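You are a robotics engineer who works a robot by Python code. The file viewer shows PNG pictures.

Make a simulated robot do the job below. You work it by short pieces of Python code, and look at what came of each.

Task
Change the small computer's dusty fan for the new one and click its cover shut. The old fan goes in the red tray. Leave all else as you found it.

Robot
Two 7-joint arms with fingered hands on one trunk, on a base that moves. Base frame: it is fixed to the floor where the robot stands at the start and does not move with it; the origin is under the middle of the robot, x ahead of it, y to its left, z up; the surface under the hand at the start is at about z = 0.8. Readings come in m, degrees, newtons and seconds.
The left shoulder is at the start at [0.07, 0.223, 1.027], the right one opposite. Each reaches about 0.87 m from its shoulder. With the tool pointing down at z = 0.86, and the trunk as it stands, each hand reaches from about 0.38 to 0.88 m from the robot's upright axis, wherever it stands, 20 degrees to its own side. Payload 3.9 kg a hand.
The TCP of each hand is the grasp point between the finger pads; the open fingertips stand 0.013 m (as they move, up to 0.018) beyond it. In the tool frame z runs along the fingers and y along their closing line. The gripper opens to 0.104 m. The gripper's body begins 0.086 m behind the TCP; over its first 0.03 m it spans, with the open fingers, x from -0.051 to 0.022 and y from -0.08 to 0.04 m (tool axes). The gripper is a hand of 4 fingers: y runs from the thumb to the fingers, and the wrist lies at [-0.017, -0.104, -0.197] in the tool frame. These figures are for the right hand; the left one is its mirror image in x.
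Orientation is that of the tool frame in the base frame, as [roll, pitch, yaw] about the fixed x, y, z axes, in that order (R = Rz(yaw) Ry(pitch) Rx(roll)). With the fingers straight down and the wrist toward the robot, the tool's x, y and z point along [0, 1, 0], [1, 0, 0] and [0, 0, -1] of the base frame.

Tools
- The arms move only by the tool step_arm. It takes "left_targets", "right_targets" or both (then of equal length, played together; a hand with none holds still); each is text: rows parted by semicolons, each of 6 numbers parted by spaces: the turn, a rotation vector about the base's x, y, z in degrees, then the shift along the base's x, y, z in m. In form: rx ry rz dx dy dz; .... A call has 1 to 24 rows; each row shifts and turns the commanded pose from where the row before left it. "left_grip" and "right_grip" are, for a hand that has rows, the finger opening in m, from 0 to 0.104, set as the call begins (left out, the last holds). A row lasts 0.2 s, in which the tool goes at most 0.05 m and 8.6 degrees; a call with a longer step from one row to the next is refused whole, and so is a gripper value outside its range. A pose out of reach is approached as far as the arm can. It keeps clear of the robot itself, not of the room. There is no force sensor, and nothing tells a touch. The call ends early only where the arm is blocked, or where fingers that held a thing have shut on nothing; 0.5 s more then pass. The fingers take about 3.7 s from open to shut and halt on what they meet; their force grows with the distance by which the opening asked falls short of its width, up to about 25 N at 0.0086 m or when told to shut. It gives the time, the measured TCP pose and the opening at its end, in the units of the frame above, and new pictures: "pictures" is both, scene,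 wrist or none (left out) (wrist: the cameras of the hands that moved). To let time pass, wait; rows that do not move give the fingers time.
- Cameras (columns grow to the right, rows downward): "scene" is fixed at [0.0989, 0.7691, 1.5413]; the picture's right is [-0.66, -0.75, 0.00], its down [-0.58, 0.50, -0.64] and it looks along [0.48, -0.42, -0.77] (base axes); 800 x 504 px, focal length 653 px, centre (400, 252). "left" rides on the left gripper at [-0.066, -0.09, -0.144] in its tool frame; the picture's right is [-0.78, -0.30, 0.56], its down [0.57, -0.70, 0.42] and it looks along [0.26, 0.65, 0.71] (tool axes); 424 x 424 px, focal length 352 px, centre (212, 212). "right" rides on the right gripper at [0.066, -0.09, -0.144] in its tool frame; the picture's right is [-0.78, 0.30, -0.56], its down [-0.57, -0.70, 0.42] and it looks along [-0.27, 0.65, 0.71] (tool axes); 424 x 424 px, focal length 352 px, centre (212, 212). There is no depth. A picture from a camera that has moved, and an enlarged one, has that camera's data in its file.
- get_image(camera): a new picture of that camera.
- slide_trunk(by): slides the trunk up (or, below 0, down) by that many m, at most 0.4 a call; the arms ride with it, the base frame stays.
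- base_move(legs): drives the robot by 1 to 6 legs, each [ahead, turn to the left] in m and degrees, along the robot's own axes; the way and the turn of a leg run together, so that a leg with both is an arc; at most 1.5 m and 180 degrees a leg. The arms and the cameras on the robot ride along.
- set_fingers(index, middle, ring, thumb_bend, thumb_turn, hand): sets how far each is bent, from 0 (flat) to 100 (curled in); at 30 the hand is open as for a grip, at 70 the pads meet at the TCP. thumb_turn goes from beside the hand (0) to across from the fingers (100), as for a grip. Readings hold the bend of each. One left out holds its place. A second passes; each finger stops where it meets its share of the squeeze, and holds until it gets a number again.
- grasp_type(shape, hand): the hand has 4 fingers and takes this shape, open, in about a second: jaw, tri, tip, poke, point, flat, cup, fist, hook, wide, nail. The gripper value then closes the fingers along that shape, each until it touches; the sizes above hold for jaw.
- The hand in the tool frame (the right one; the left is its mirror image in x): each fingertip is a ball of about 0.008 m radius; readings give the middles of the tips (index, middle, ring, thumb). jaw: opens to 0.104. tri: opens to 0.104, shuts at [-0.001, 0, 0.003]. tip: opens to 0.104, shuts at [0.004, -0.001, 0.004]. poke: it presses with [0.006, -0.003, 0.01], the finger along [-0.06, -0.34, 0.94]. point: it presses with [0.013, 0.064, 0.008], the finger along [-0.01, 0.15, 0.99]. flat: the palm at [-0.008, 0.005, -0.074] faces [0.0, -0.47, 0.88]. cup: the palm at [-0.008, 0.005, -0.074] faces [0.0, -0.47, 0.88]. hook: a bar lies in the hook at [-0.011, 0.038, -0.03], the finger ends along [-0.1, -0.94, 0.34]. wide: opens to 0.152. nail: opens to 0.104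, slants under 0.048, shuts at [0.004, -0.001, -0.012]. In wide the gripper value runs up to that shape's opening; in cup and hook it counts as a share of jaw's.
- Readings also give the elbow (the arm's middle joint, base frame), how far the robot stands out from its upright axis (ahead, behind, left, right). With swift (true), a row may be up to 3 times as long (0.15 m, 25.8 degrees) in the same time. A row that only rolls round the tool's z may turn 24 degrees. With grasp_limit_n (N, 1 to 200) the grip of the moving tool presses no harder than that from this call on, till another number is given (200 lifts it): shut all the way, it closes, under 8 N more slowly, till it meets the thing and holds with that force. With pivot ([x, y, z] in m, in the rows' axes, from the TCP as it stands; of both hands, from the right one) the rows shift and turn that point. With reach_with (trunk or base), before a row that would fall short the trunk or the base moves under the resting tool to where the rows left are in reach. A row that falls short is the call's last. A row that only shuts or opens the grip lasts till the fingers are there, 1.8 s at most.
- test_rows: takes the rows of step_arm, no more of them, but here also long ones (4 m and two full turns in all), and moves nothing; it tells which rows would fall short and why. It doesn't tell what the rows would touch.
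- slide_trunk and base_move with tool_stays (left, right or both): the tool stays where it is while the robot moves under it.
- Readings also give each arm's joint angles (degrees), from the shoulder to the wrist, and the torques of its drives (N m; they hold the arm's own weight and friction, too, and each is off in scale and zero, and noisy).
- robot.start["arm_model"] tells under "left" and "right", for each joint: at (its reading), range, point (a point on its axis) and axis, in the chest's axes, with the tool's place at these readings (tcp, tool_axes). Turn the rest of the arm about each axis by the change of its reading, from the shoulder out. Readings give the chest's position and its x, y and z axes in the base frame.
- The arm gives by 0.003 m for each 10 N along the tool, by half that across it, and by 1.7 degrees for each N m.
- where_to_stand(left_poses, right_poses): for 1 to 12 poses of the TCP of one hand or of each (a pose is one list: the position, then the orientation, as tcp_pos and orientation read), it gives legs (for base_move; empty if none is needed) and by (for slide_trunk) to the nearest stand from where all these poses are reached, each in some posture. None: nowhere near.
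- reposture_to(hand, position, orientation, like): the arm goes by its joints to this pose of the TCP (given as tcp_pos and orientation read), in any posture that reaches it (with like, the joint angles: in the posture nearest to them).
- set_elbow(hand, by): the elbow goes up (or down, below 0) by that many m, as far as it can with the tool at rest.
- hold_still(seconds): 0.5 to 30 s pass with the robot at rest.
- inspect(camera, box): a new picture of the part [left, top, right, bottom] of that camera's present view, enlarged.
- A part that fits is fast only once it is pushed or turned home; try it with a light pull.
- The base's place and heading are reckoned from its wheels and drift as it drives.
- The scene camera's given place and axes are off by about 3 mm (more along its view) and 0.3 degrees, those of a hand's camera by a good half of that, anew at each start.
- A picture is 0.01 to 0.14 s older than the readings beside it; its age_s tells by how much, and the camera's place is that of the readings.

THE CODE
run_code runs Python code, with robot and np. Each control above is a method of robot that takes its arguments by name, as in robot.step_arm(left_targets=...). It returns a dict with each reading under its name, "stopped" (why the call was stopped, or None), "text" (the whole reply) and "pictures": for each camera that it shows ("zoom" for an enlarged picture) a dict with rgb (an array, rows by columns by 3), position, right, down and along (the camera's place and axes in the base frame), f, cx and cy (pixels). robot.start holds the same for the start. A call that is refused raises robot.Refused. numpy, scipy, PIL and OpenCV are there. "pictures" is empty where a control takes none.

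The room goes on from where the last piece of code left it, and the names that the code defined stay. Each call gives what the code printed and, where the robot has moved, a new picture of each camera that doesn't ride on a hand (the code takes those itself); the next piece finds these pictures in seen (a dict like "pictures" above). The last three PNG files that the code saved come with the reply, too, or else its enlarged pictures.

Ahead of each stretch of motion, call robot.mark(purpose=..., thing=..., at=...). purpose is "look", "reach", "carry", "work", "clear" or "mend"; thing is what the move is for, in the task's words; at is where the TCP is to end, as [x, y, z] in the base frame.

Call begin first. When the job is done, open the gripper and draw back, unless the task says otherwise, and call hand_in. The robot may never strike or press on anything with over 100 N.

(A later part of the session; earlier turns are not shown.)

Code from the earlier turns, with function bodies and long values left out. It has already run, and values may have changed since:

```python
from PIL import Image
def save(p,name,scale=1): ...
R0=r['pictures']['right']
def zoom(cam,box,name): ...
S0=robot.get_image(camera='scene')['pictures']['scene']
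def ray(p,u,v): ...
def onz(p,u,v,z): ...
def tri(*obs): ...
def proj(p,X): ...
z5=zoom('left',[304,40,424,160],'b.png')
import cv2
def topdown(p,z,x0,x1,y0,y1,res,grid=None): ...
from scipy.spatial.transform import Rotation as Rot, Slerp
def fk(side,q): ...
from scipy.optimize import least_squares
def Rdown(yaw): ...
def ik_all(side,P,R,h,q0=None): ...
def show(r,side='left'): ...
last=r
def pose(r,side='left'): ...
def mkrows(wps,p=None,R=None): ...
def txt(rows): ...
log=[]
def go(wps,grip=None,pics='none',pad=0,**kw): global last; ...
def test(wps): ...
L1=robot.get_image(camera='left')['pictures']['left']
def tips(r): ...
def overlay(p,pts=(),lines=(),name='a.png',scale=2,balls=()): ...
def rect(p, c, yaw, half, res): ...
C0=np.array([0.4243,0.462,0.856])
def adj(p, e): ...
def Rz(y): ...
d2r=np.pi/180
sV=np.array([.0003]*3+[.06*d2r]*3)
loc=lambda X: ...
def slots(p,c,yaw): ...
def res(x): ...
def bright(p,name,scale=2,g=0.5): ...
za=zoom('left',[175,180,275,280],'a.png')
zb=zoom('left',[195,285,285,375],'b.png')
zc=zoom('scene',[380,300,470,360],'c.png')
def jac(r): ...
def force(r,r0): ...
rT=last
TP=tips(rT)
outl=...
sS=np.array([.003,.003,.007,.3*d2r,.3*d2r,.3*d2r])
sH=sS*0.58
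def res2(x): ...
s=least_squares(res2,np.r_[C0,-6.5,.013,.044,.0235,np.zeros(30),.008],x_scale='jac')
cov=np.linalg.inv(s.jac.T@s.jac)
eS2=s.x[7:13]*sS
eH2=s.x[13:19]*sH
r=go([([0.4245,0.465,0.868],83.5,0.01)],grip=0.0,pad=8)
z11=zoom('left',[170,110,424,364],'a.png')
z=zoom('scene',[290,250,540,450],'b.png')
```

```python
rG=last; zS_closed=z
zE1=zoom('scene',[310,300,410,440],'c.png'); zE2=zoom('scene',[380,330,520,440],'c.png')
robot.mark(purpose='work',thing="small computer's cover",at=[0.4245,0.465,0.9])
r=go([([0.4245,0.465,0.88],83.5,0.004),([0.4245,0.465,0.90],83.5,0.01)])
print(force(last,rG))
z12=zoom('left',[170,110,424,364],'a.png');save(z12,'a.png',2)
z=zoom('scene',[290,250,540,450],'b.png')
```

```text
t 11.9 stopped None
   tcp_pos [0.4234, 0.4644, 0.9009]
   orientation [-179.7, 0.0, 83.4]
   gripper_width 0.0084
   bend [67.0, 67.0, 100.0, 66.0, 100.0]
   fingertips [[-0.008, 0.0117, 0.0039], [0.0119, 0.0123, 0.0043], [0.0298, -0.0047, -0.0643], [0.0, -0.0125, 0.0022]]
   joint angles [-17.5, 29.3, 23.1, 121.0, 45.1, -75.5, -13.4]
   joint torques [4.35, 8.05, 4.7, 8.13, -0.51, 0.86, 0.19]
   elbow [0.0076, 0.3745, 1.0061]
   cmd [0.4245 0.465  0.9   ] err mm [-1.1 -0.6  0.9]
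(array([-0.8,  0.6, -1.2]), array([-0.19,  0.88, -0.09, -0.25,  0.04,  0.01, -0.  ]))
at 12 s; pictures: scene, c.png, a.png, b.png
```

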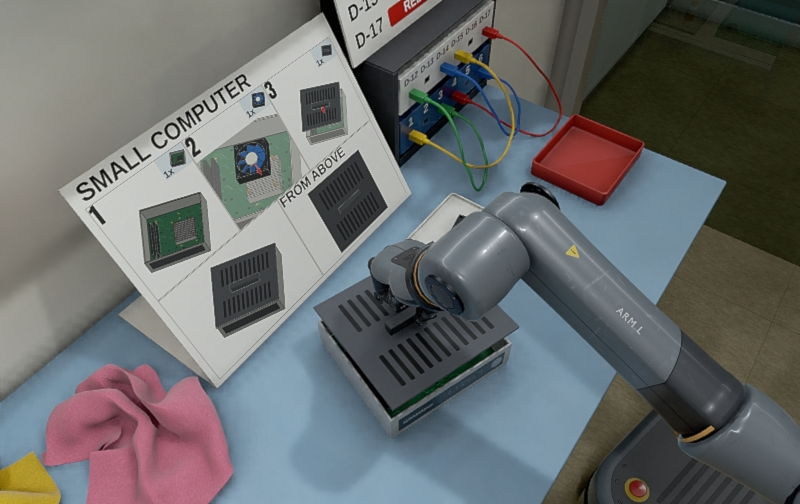

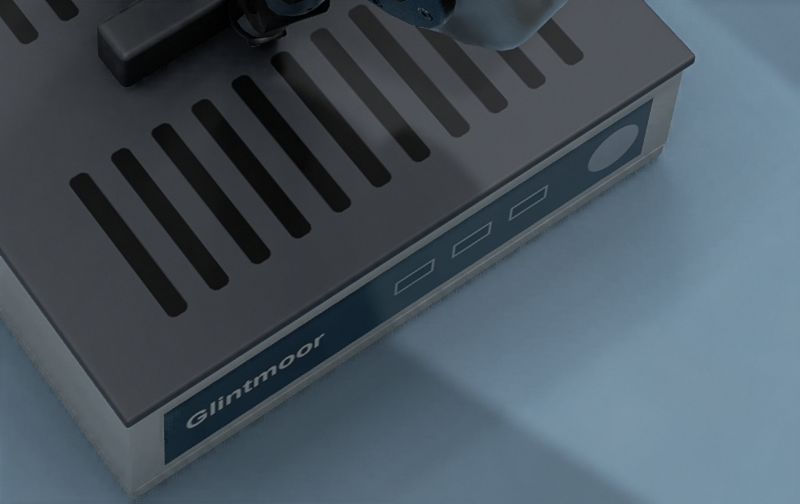

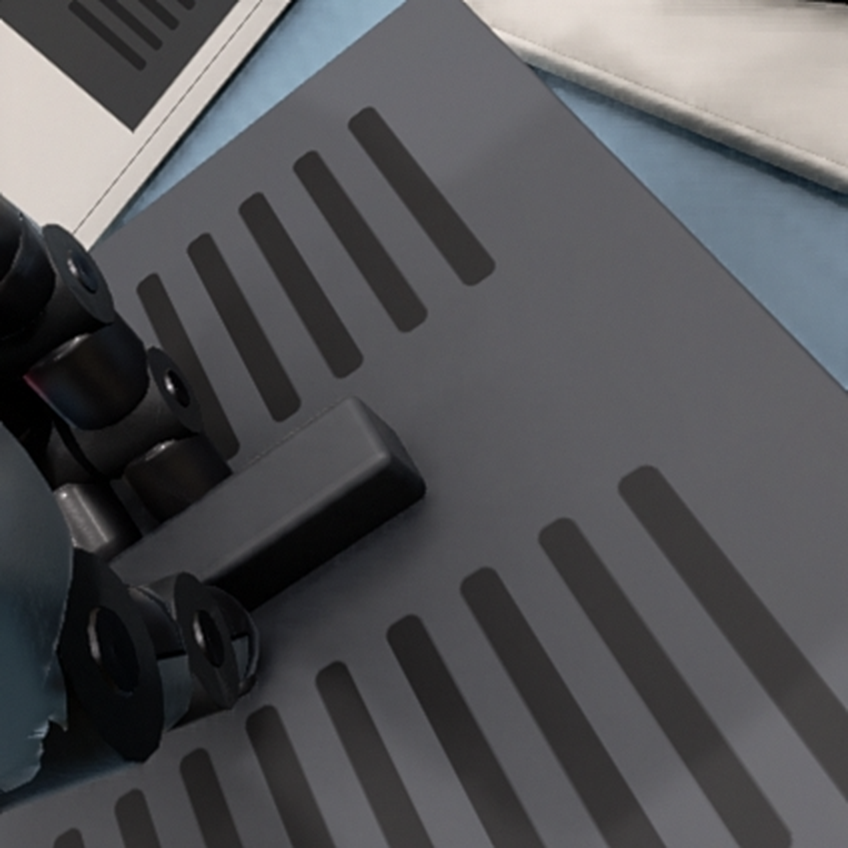

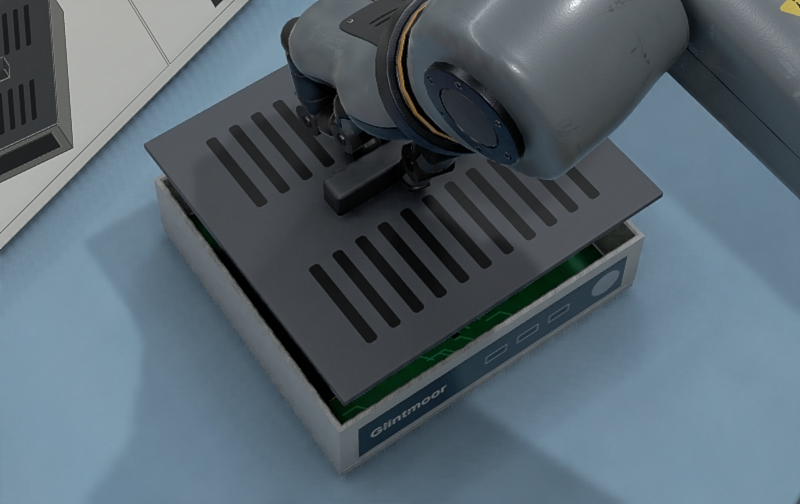

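```python
test([([0.375,0.48,0.91],128,0.02),([0.31,0.68,0.905],125),([0.31,0.68,0.825],125)])
robot.mark(purpose='carry',thing="small computer's cover",at=[0.30,0.69,0.823])
rr=robot.test_rows(left_targets=txt(mkrows([([0.375,0.48,0.91],128,0.02)])[0]))
if 'every row is in reach' in rr['text']:
    r=go([([0.375,0.48,0.91],128,0.02)])
    L2=robot.get_image(camera='left')['pictures']['left']; save(L2,'a.png',2)
    a=topdown(adj(L2,eH2),.8,0.05,.8,0.2,1.0,.001,.1);b=topdown(adj(S0,eS2),.8,0.05,.8,0.2,1.0,.001,.1)
    Image.fromarray(np.hstack([a,b])).save('b.png')
```

```text
every row is in reach
left fingertips at the last pose, as now bent (base frame): [[0.324, 0.68, 0.822], [0.313, 0.696, 0.822], [0.288, 0.701, 0.89], [0.299, 0.672, 0.824]]
t 13.5 stopped None
   tcp_pos [0.3755, 0.4786, 0.9113]
   orientation [179.9, 0.2, 128.2]
   gripper_width 0.0084
   bend [67.0, 67.0, 100.0, 66.0, 100.0]
   fingertips [[-0.008, 0.0117, 0.0039], [0.0119, 0.0123, 0.0043], [0.0298, -0.0047, -0.0643], [0.0, -0.0125, 0.0022]]
   joint angles [-20.3, 13.0, 19.8, 130.5, 5.6, -80.7, 24.1]
   joint torques [3.8, 5.76, 2.31, 8.85, -1.12, 0.83, 0.13]
   elbow [-0.0096, 0.2944, 0.9767]
   cmd [0.375 0.48  0.91 ] err mm [ 0.5 -1.4  1.3]
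at 14 s; pictures: scene, a.png, b.png
```

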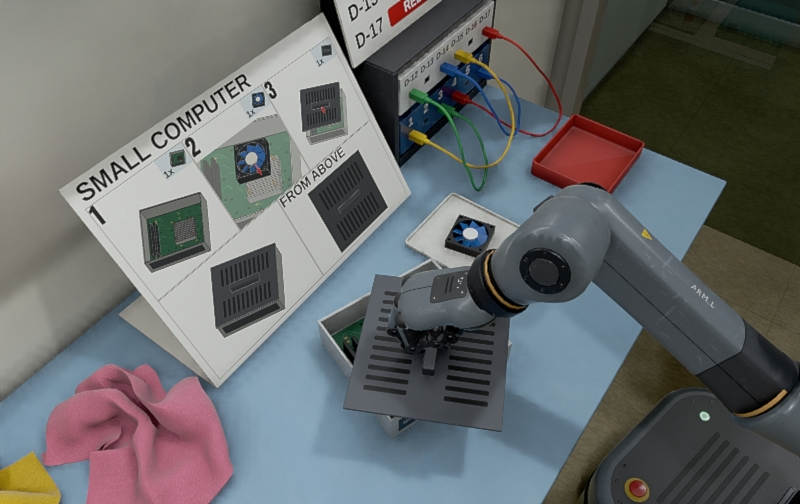

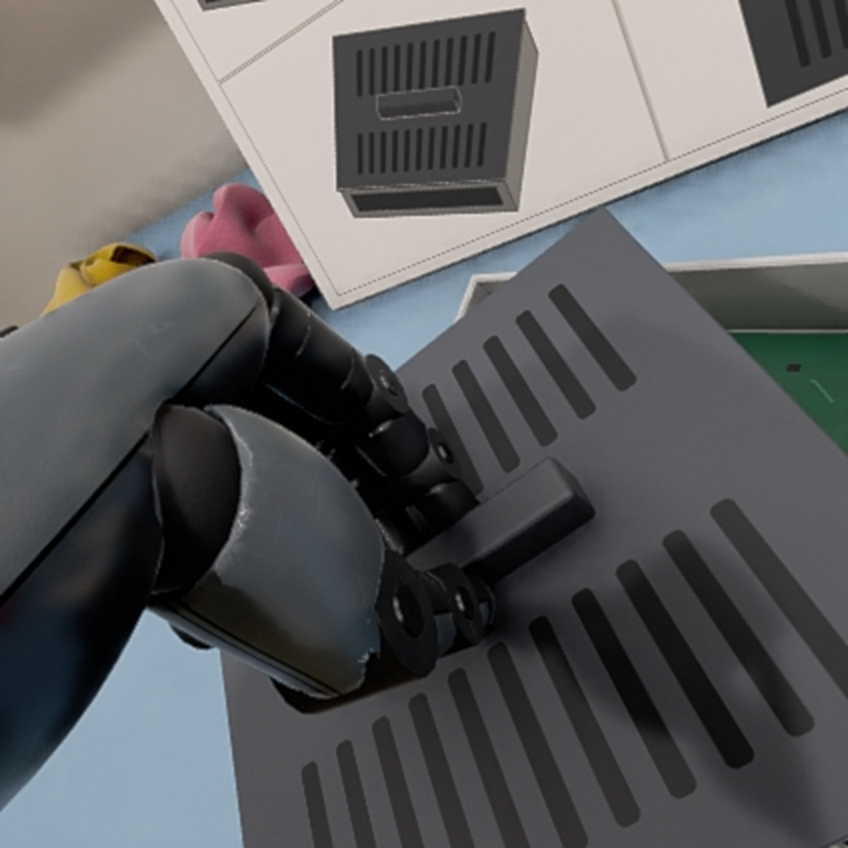

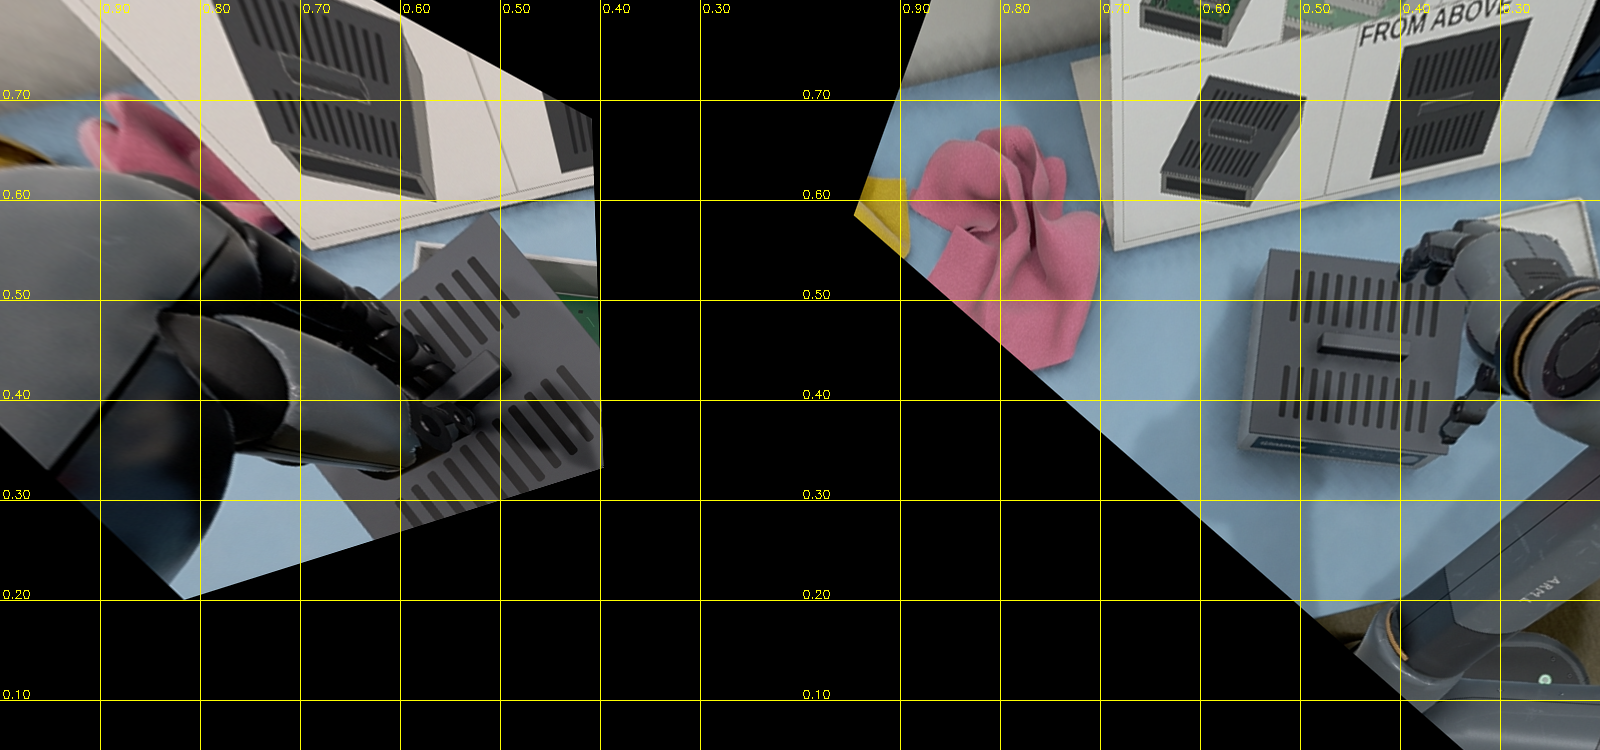

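```python
zN=zoom('scene',[430,200,510,270],'a.png')
robot.mark(purpose='carry',thing="small computer's cover",at=[0.312,0.69,0.823])
r=go([([0.33,0.61,0.905],112,0.04),([0.315,0.675,0.89],102,0.03),([0.312,0.69,0.865],100,0.025),([0.312,0.69,0.835],100,0.015),([0.312,0.69,0.823],100,0.004)])
print(force(last,log[-2][1]))
z13=zoom('left',[170,110,424,364],'b.png');save(z13,'b.png',2)
z=zoom('scene',[230,400,450,504],'c.png')
```

```text
t 16.6 stopped None
   tcp_pos [0.3127, 0.6897, 0.8251]
   orientation [179.9, 0.0, 100.1]
   gripper_width 0.0085
   bend [67.0, 68.0, 100.0, 66.0, 100.0]
   fingertips [[-0.008, 0.0117, 0.0039], [0.0119, 0.0123, 0.0043], [0.03, -0.0039, -0.0635], [0.0, -0.0125, 0.0022]]
   joint angles [-19.0, 35.5, 42.1, 86.6, 59.3, -64.3, -34.7]
   joint torques [1.41, 11.54, 4.72, 6.53, -0.39, 0.43, 0.13]
   elbow [-0.0033, 0.4054, 1.0306]
   cmd [0.312 0.69  0.823] err mm [ 0.7 -0.3  2.1]
(array([ 4.2,  4. , -9.1]), array([-2.43,  3.72,  0.61, -4.43,  0.56,  0.09, -0.14]))
at 17 s; pictures: scene, a.png, b.png, c.png
```

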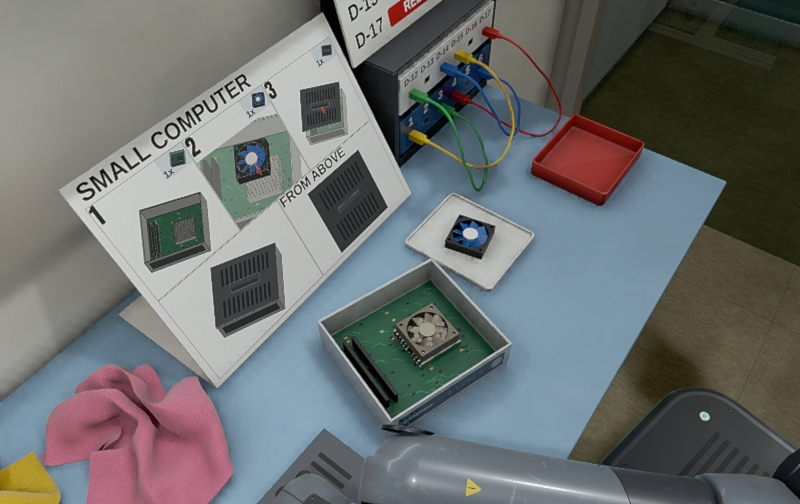

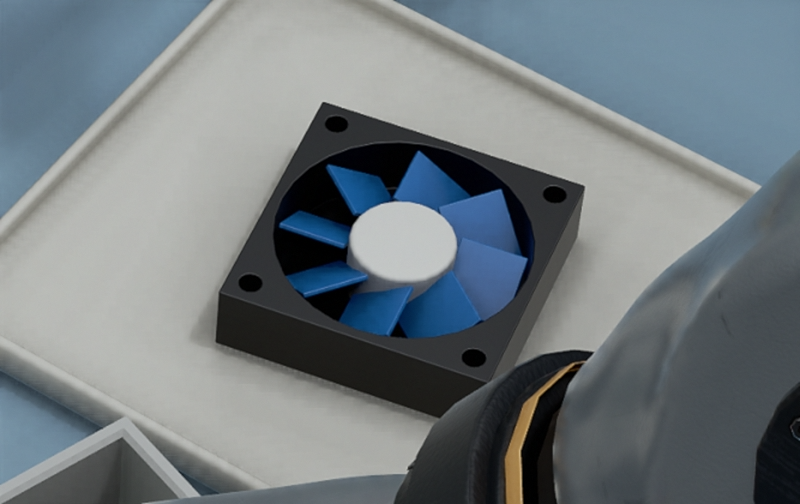

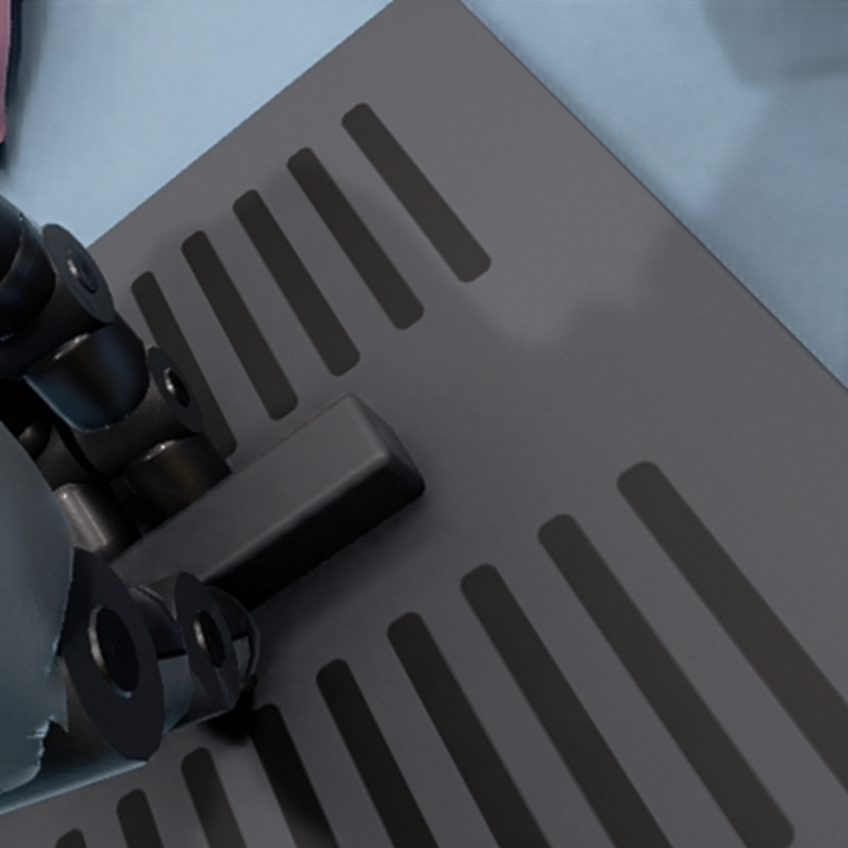

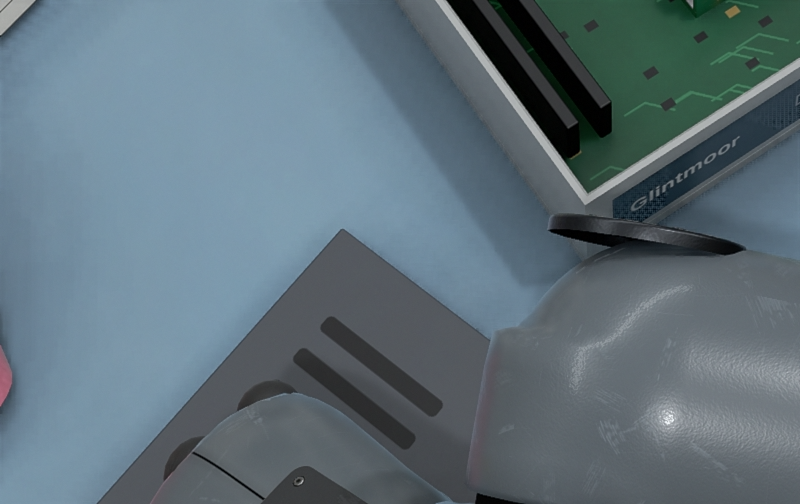

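```python
rPark=last
zO=zoom('scene',[388,295,468,369],'a.png');bright(zO,'a.png',1.5,0.7)
zC=zoom('scene',[310,250,520,440],'b.png');bright(zC,'b.png',1.5,0.8)
zN=zoom('scene',[430,200,510,270],'c.png');bright(zN,'c.png',1.5,0.7)
S1=robot.get_image(camera='scene')['pictures']['scene']
print(zO['f'],zN['f'])
```

```text
4448.8 4703.0
at 17 s; pictures: a.png, b.png, c.png
```

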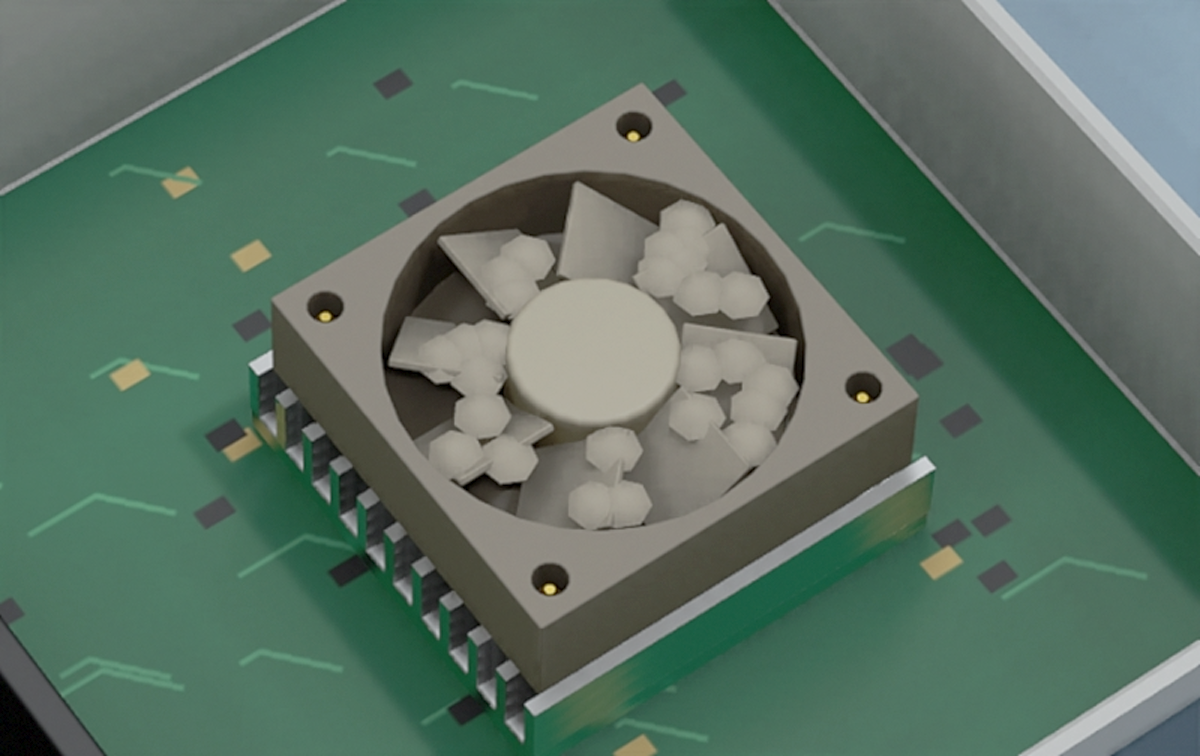

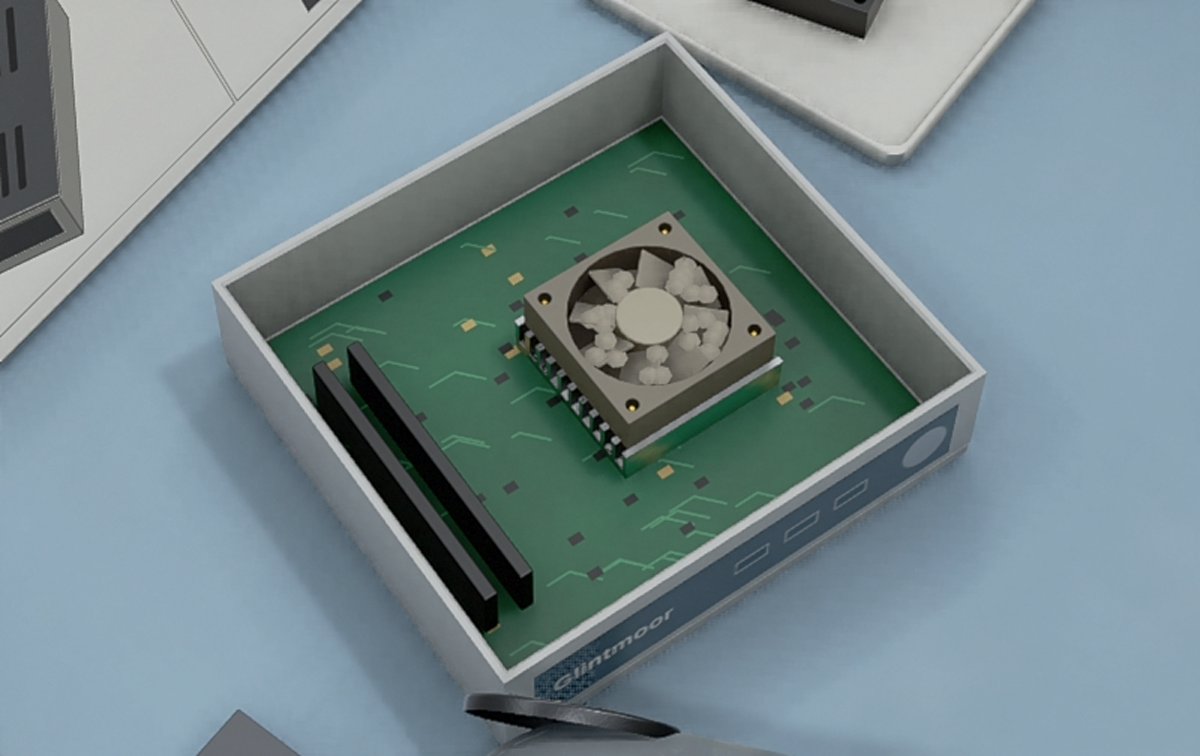

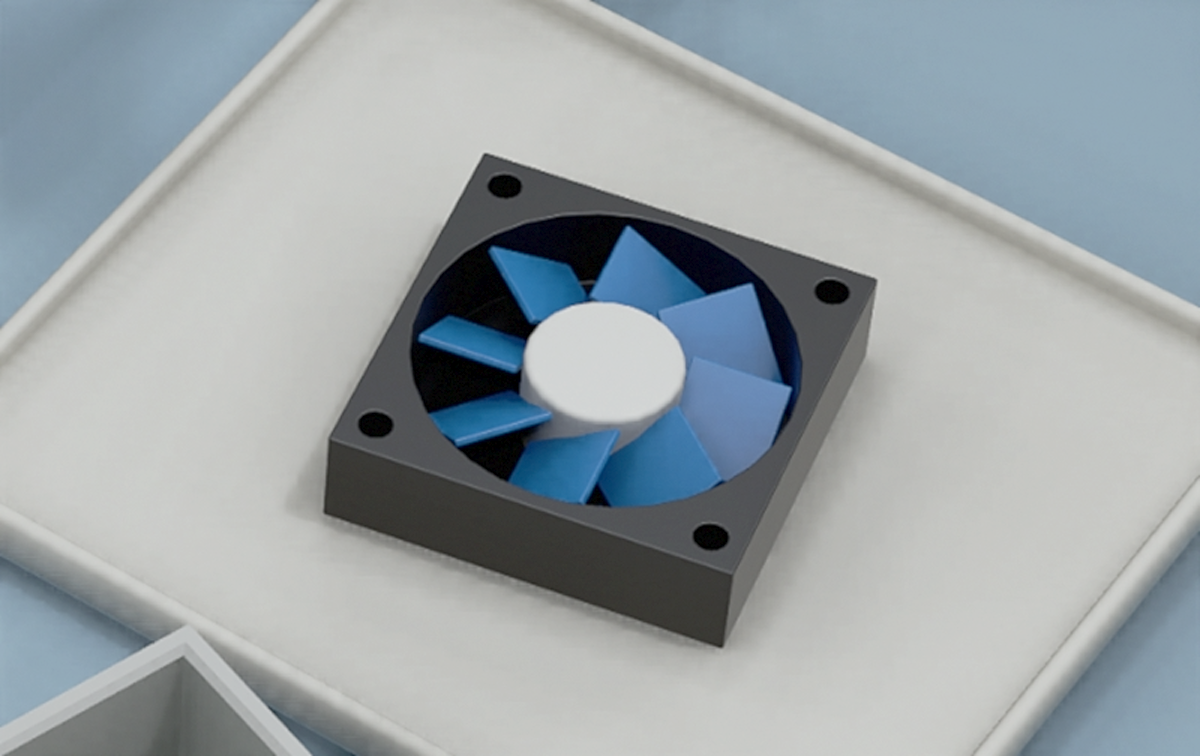

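```python
def sq(pts):
    pts=np.array(pts);c=pts.mean(0)  # order: far-left, far-right, near-right, near-left
    a=(pts[0]+pts[1]-pts[2]-pts[3])/2;b=(pts[0]+pts[3]-pts[1]-pts[2])/2
    return c,round(np.linalg.norm(a),4),round(np.linalg.norm(b),4),round(np.degrees(np.arctan2(a[1],a[0])),2),round(np.degrees(np.arctan2(-b[0],b[1])),2)
AN=adj(zN,eS2);AO=adj(zO,eS2);AC=adj(zC,eS2);A5=adj(z5,eH2+s.x[19:25]*sV);AL1=adj(L1,eH2+s.x[25:31]*sV)
k=1.5
for a,b in [((330,437),(360,607)),((485,153),(591,283)),((733,574),(760,714)),((375,424),(407,587)),((505,186),(602,314)),((711,537),(742,673)),((324,514),(388,671)),((723,647),(777,781))]:
    print(tri((AN,a[0]/k,a[1]/k),(A5,b[0]/2,b[1]/2)))
cN=[(330,437),(485,153),(877,279),(733,574)];hN=[(375,424),(505,186),(832,292),(711,537)]
cO=[(272,303),(642,84),(918,396),(542,629)];hO=[(325,306),(633.5,126),(863,387),(550,579)]
for z in (.815,.82,.825): print('new',sq([onz(AN,u/k,v/k,z) for u,v in cN]),sq([onz(AN,u/k,v/k,z) for u,v in hN])[1:])
for z in (.83,.835,.84,.845): print('old',sq([onz(AO,u/k,v/k,z) for u,v in cO]),sq([onz(AO,u/k,v/k,z) for u,v in hO])[1:])
rim=[onz(AC,u/k,v/k,.851) for u,v in [(212,283),(667,32),(986,372),(506,681)]]
print('rim',sq(rim))
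def zof(p,u,v,xy):
    o,d=ray(p,u,v);t=((np.array(xy[:2])-o[:2])@d[:2])/(d[:2]@d[:2]);return o+t*d
print('board',zof(AC,662/k,119/k,onz(AC,666/k,42/k,.851)),'case bottom',zof(AC,968/k,447/k,rim[2]))
c=onz(AO,542/k,629/k,.838);print('fan bottom',zof(AO,539/k,694/k,c))
c=onz(AO,935/k,467/k,.823);print('sink bottom',c,zof(AO,927/k,523/k,c),onz(AO,531/k,714/k,.823))
print('red',[onz(adj(S1,eS2),*uv,.825) for uv in [(532,161),(575,114),(645,142),(606,193)]])
print(tri((adj(S1,eS2),532,161),(R0,184/2,586/2)))
```

```text
(array([0.5251, 0.3108, 0.82  ]), [0.00019446502316092408, 0.00019446502316092492])
(array([0.5488, 0.258 , 0.8199]), [0.00023647100769595518, 0.00023647100769604005])
(array([0.472, 0.287, 0.82 ]), [0.00013463294345667998, 0.00013463294345680553])
(array([0.5227, 0.3047, 0.8202]), [0.00010626194919285923, 0.00010626194919293388])
(array([0.5421, 0.2608, 0.8206]), [0.00017524000100375885, 0.00017524000100380046])
(array([0.4783, 0.2849, 0.8205]), [7.455539468878032e-05, 7.455539468895764e-05])
(array([0.525 , 0.3109, 0.8041]), [5.310430155199439e-05, 5.310430155191524e-05])
(array([0.4717, 0.2873, 0.8051]), [0.00010227522860963337, 0.0001022752286097198])
new (array([0.5135, 0.2689, 0.815 ]), np.float64(0.0586), np.float64(0.0585), np.float64(24.27), np.float64(24.23)) (np.float64(0.0488), np.float64(0.0488), np.float64(24.29), np.float64(24.12))
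new (array([0.5106, 0.2723, 0.82  ]), np.float64(0.0582), np.float64(0.0581), np.float64(24.27), np.float64(24.23)) (np.float64(0.0485), np.float64(0.0485), np.float64(24.29), np.float64(24.12))
new (array([0.5078, 0.2757, 0.825 ]), np.float64(0.0578), np.float64(0.0577), np.float64(24.27), np.float64(24.23)) (np.float64(0.0482), np.float64(0.0481), np.float64(24.29), np.float64(24.12))
old (array([0.4245, 0.4393, 0.83  ]), np.float64(0.0586), np.float64(0.0591), np.float64(-6.33), np.float64(-6.16)) (np.float64(0.049), np.float64(0.049), np.float64(-6.49), np.float64(-6.48))
old (array([0.4222, 0.4416, 0.835 ]), np.float64(0.0582), np.float64(0.0587), np.float64(-6.33), np.float64(-6.16)) (np.float64(0.0486), np.float64(0.0487), np.float64(-6.49), np.float64(-6.48))
old (array([0.4199, 0.4439, 0.84  ]), np.float64(0.0578), np.float64(0.0583), np.float64(-6.33), np.float64(-6.16)) (np.float64(0.0483), np.float64(0.0484), np.float64(-6.49), np.float64(-6.48))
old (array([0.4176, 0.4462, 0.845 ]), np.float64(0.0574), np.float64(0.0578), np.float64(-6.33), np.float64(-6.16)) (np.float64(0.048), np.float64(0.048), np.float64(-6.49), np.float64(-6.48))
rim (array([0.4232, 0.465 , 0.851 ]), np.float64(0.1668), np.float64(0.1812), np.float64(-6.3), np.float64(-6.5))
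board [0.4928 0.3691 0.8071] case bottom [0.33   0.3843 0.8049]
fan bottom [0.3952 0.4751 0.8224]
sink bottom [0.386  0.4155 0.823 ] [0.3861 0.4156 0.8095] [0.3935 0.478  0.823 ]
red [array([0.5521, 0.0902, 0.825 ]), array([ 0.5828, -0.0565,  0.825 ]), array([ 0.4586, -0.0861,  0.825 ]), array([0.4275, 0.0592, 0.825 ])]
(array([0.5465, 0.0992, 0.8345]), [0.00034650284142531625, 0.00034650284142534395])
at 17 s; pictures: none, as the robot has not moved
```

```python
robot.mark(purpose='clear',thing="small computer's cover",at=[0.312,0.69,0.87])
r=go([([0.312,0.69,0.8245],100,0.0005)],grip=0.028)
zP=zoom('left',[170,110,424,364],'b.png'); rPark2=last
robot.mark(purpose='reach',thing="dusty fan",at=[0.421,0.4428,0.8355])
r=go([([0.312,0.69,0.86],100,0.018),([0.335,0.64,0.895],96,0.032),([0.405,0.48,0.895],86,0.044),([0.421,0.4428,0.872],83.5,0.024)],grip=0.078)
L3=robot.get_image(camera='left')['pictures']['left']; save(L3,'a.png',2)
z14=zoom('left',[170,170,380,380],'b.png');bright(z14,'b.png',2,0.7);r14=last
```

```text
t 18.3 stopped None
   tcp_pos [0.3111, 0.6895, 0.8248]
   orientation [180.0, 0.0, 100.1]
   gripper_width 0.028
   bend [59.0, 59.0, 95.0, 59.0, 100.0]
   fingertips [[-0.0087, 0.0211, 0.0037], [0.0108, 0.0219, 0.0032], [0.0302, -0.007, -0.0547], [0.0002, -0.022, 0.0029]]
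   joint angles [-19.1, 35.5, 42.1, 86.6, 59.3, -64.4, -34.6]
   joint torques [1.45, 13.16, 5.38, 7.58, -0.36, 0.53, 0.2]
   elbow [-0.0033, 0.4054, 1.0306]
   cmd [0.312  0.69   0.8245] err mm [-0.9 -0.5  0.3]
t 21.0 stopped None
   tcp_pos [0.4212, 0.4421, 0.8739]
   orientation [-179.9, -0.1, 83.4]
   gripper_width 0.0777
   bend [40.0, 40.0, 95.0, 40.0, 99.0]
   fingertips [[-0.0107, 0.0469, 0.004], [0.0106, 0.0458, 0.0041], [0.0302, -0.007, -0.0547], [-0.0001, -0.0483, 0.0022]]
   joint angles [-19.6, 26.7, 18.5, 121.7, 40.7, -71.4, -12.4]
   joint torques [3.42, 6.17, 4.42, 7.98, -0.46, 0.83, 0.15]
   elbow [-0.0089, 0.3598, 1.0]
   cmd [0.421  0.4428 0.872 ] err mm [ 0.2 -0.7  1.9]
at 21 s; pictures: scene, a.png, b.png
```

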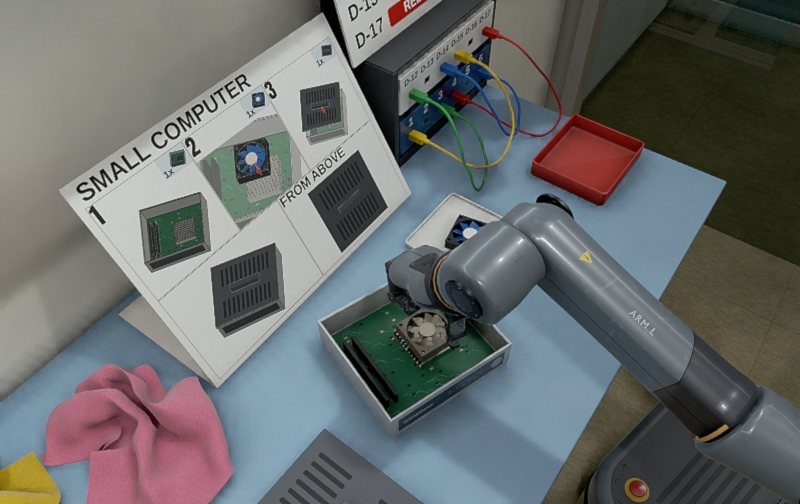

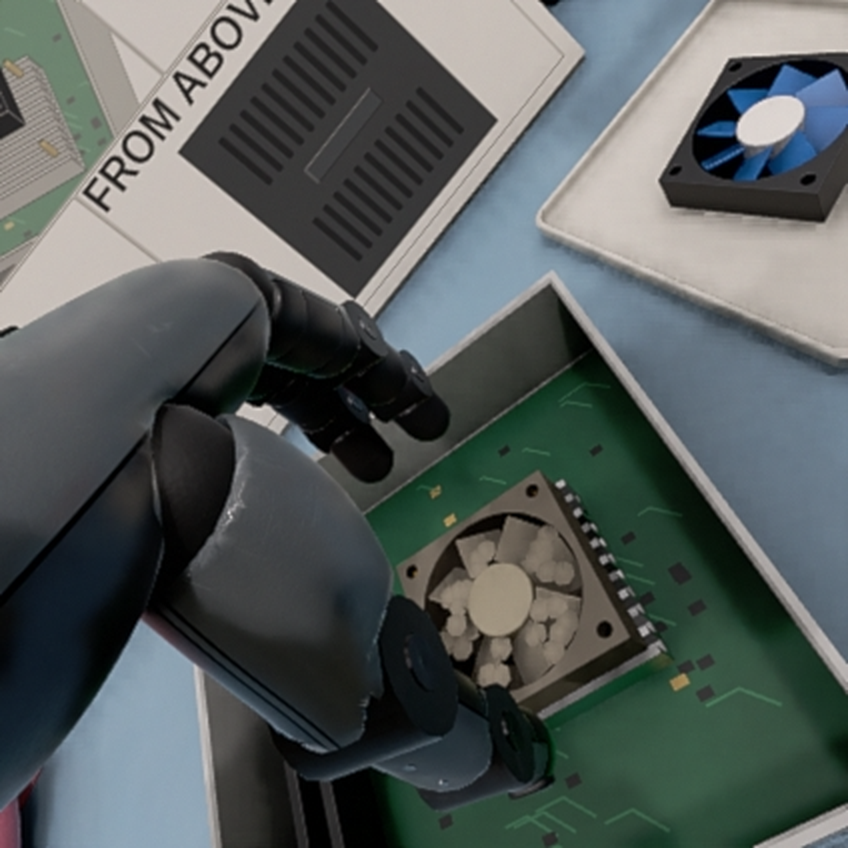

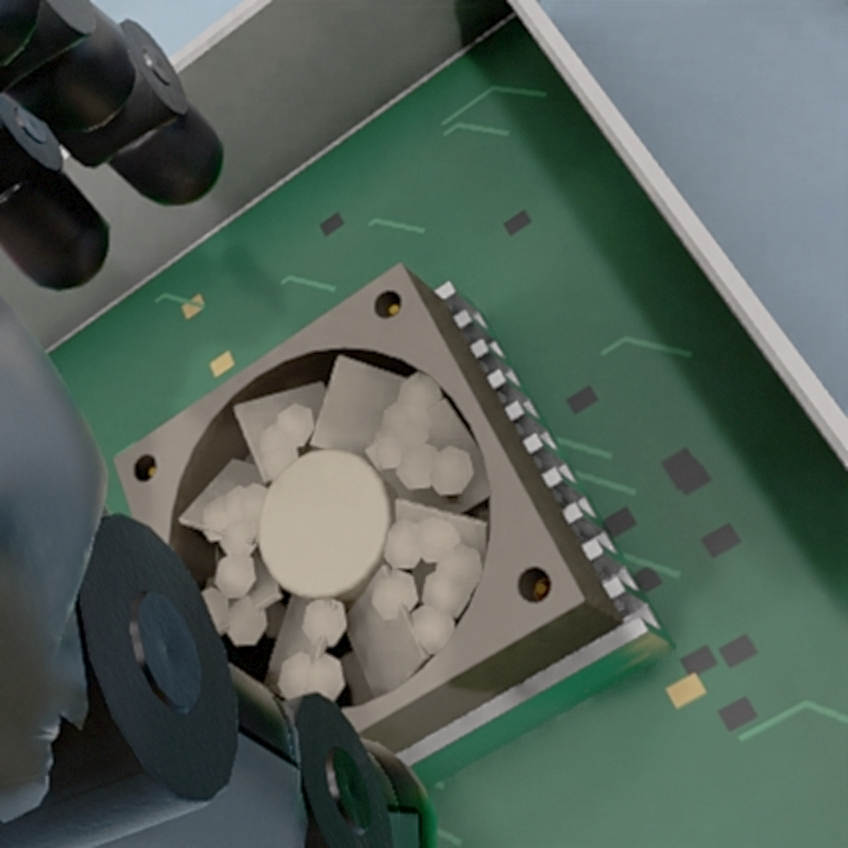

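```python
A14=adj(z14,eH2)
h14=[(146,468),(388,304),(535,584)]
T=[tri((AO,a[0]/k,a[1]/k),(A14,b[0]/2,b[1]/2)) for a,b in zip(hO,h14)]
for t in T: print(t)
cF=(T[0][0]+T[2][0])/2; print('centre',cF)
print('pin tips',tri((AO,633.5/k,136.5/k),(A14,394/2,310/2)),tri((AO,863/k,397.5/k),(A14,542/2,589/2)))
if np.linalg.norm(cF-[.421,.4428,.8375])<0.0025:
    r=go([([0.421,0.443,0.846],83.5,0.014),([0.421,0.443,0.835],83.5,0.006)])
    z15=zoom('left',[170,170,380,380],'a.png');bright(z15,'a.png',2,0.7);r15=last
    z=zoom('scene',[388,295,468,369],'b.png');bright(z,'b.png',1.5,0.7)
```

```text
(array([0.4483, 0.4637, 0.8367]), [0.0002950144326504296, 0.00029501443265051233])
(array([0.4429, 0.4154, 0.8365]), [0.0002595452080146764, 0.0002595452080146871])
(array([0.3946, 0.4208, 0.8367]), [0.000311983919519397, 0.0003119839195192706])
centre [0.4214 0.4422 0.8367]
pin tips (array([0.4427, 0.4155, 0.8345]), [0.00025614296542829254, 0.000256142965428093]) (array([0.3943, 0.4208, 0.8345]), [0.00032637527556439244, 0.00032637527556444627])
t 22.3 stopped None
   tcp_pos [0.4203, 0.4422, 0.8364]
   orientation [-179.9, -0.1, 83.5]
   gripper_width 0.0777
   bend [40.0, 40.0, 95.0, 40.0, 99.0]
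   fingertips [[-0.0107, 0.0469, 0.004], [0.0106, 0.0458, 0.0041], [0.0302, -0.007, -0.0547], [-0.0001, -0.0483, 0.0022]]
   joint angles [-20.2, 25.0, 16.3, 117.2, 39.2, -66.3, -15.1]
   joint torques [3.75, 6.09, 3.93, 8.07, -0.57, 0.85, 0.18]
   elbow [-0.0073, 0.3487, 0.9962]
   cmd [0.421 0.443 0.835] err mm [-0.7 -0.8  1.4]
at 22 s; pictures: scene, a.png, b.png
```

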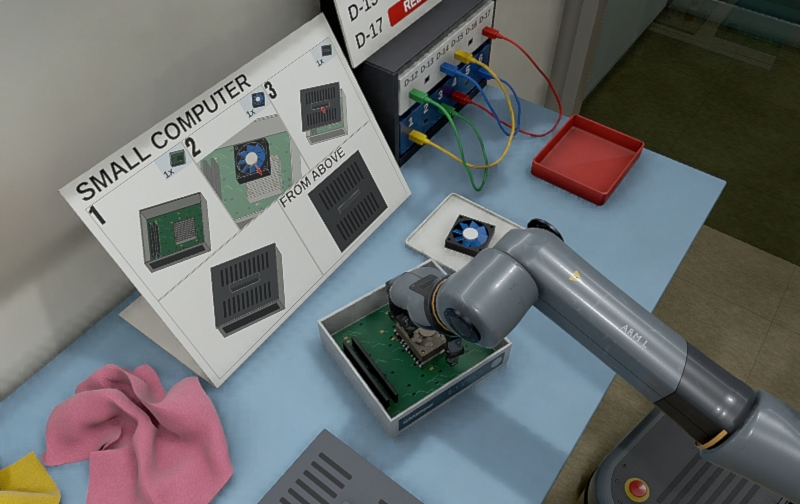

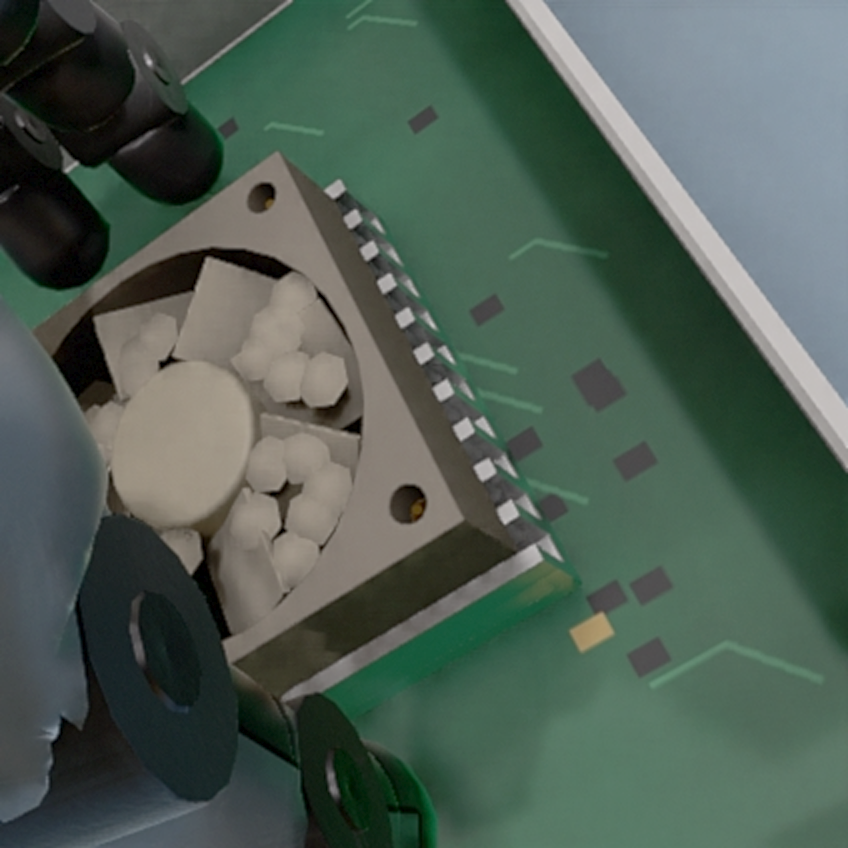

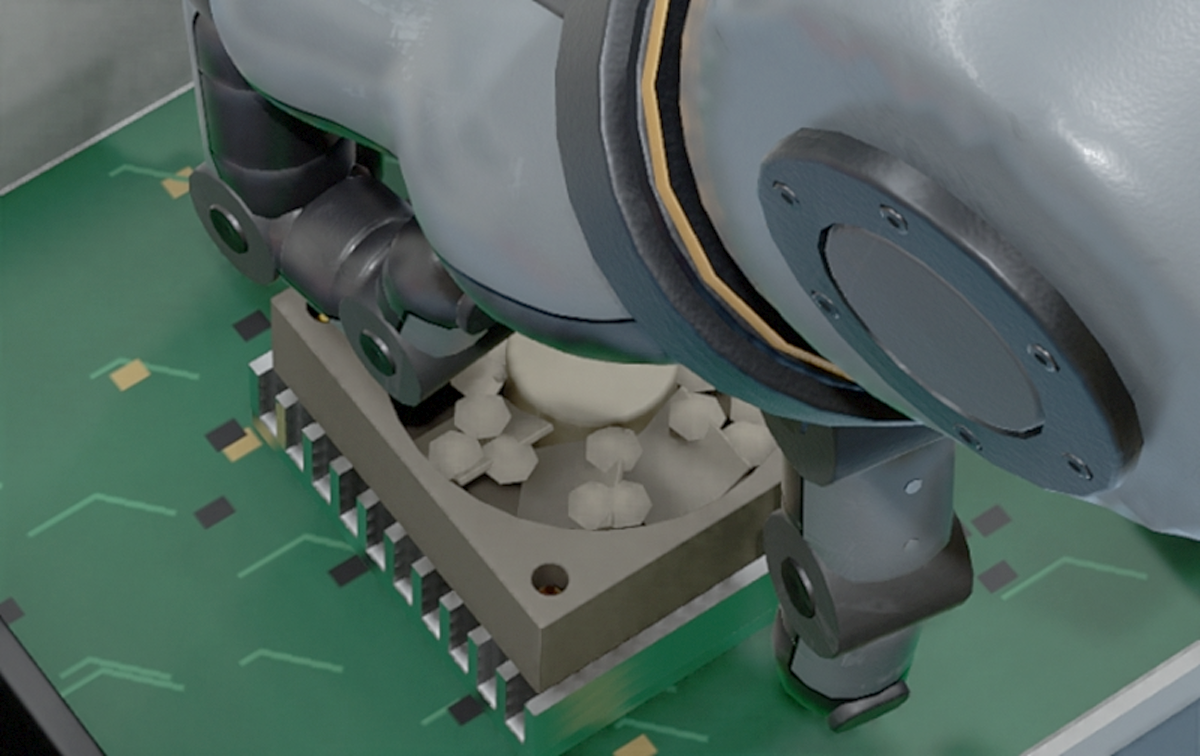

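```python
r=go([([0.4218,0.443,0.834],83.5,0.005)],grip=0.042,pad=7)
z16=zoom('left',[170,170,380,380],'a.png');bright(z16,'a.png',2,0.7);r16=last
z16b=zoom('left',[190,195,330,335],'c.png')
if 0.052<last['left_gripper_width']<0.061:
    robot.mark(purpose='work',thing="dusty fan",at=[0.4218,0.443,0.86])
    r=go([([0.4218,0.443,0.85],83.5,0.004),([0.4218,0.443,0.86],83.5,0.01)])
    print(force(last,r16))
z17=zoom('left',[170,170,380,380],'b.png');bright(z17,'b.png',2,0.7);r17=last
z=zoom('scene',[388,295,468,369],'c.png');bright(z,'c.png',1.5,0.7)
```

```text
t 24.4 stopped None
   tcp_pos [0.4217, 0.4428, 0.8342]
   orientation [-179.9, -0.1, 83.5]
   gripper_width 0.0486
   bend [49.0, 50.0, 100.0, 54.0, 100.0]
   fingertips [[-0.0104, 0.0342, 0.0036], [0.011, 0.034, 0.0038], [0.0301, -0.0044, -0.0639], [0.0007, -0.0341, 0.0032]]
   joint angles [-20.0, 25.1, 16.2, 116.8, 39.3, -66.1, -15.2]
   joint torques [3.72, 6.86, 3.85, 8.26, -0.5, 0.69, 0.14]
   elbow [-0.0103, 0.3535, 0.9958]
   cmd [0.4218 0.443  0.834 ] err mm [-0.1 -0.2  0.2]
at 24 s; pictures: scene, a.png, b.png, c.png
```

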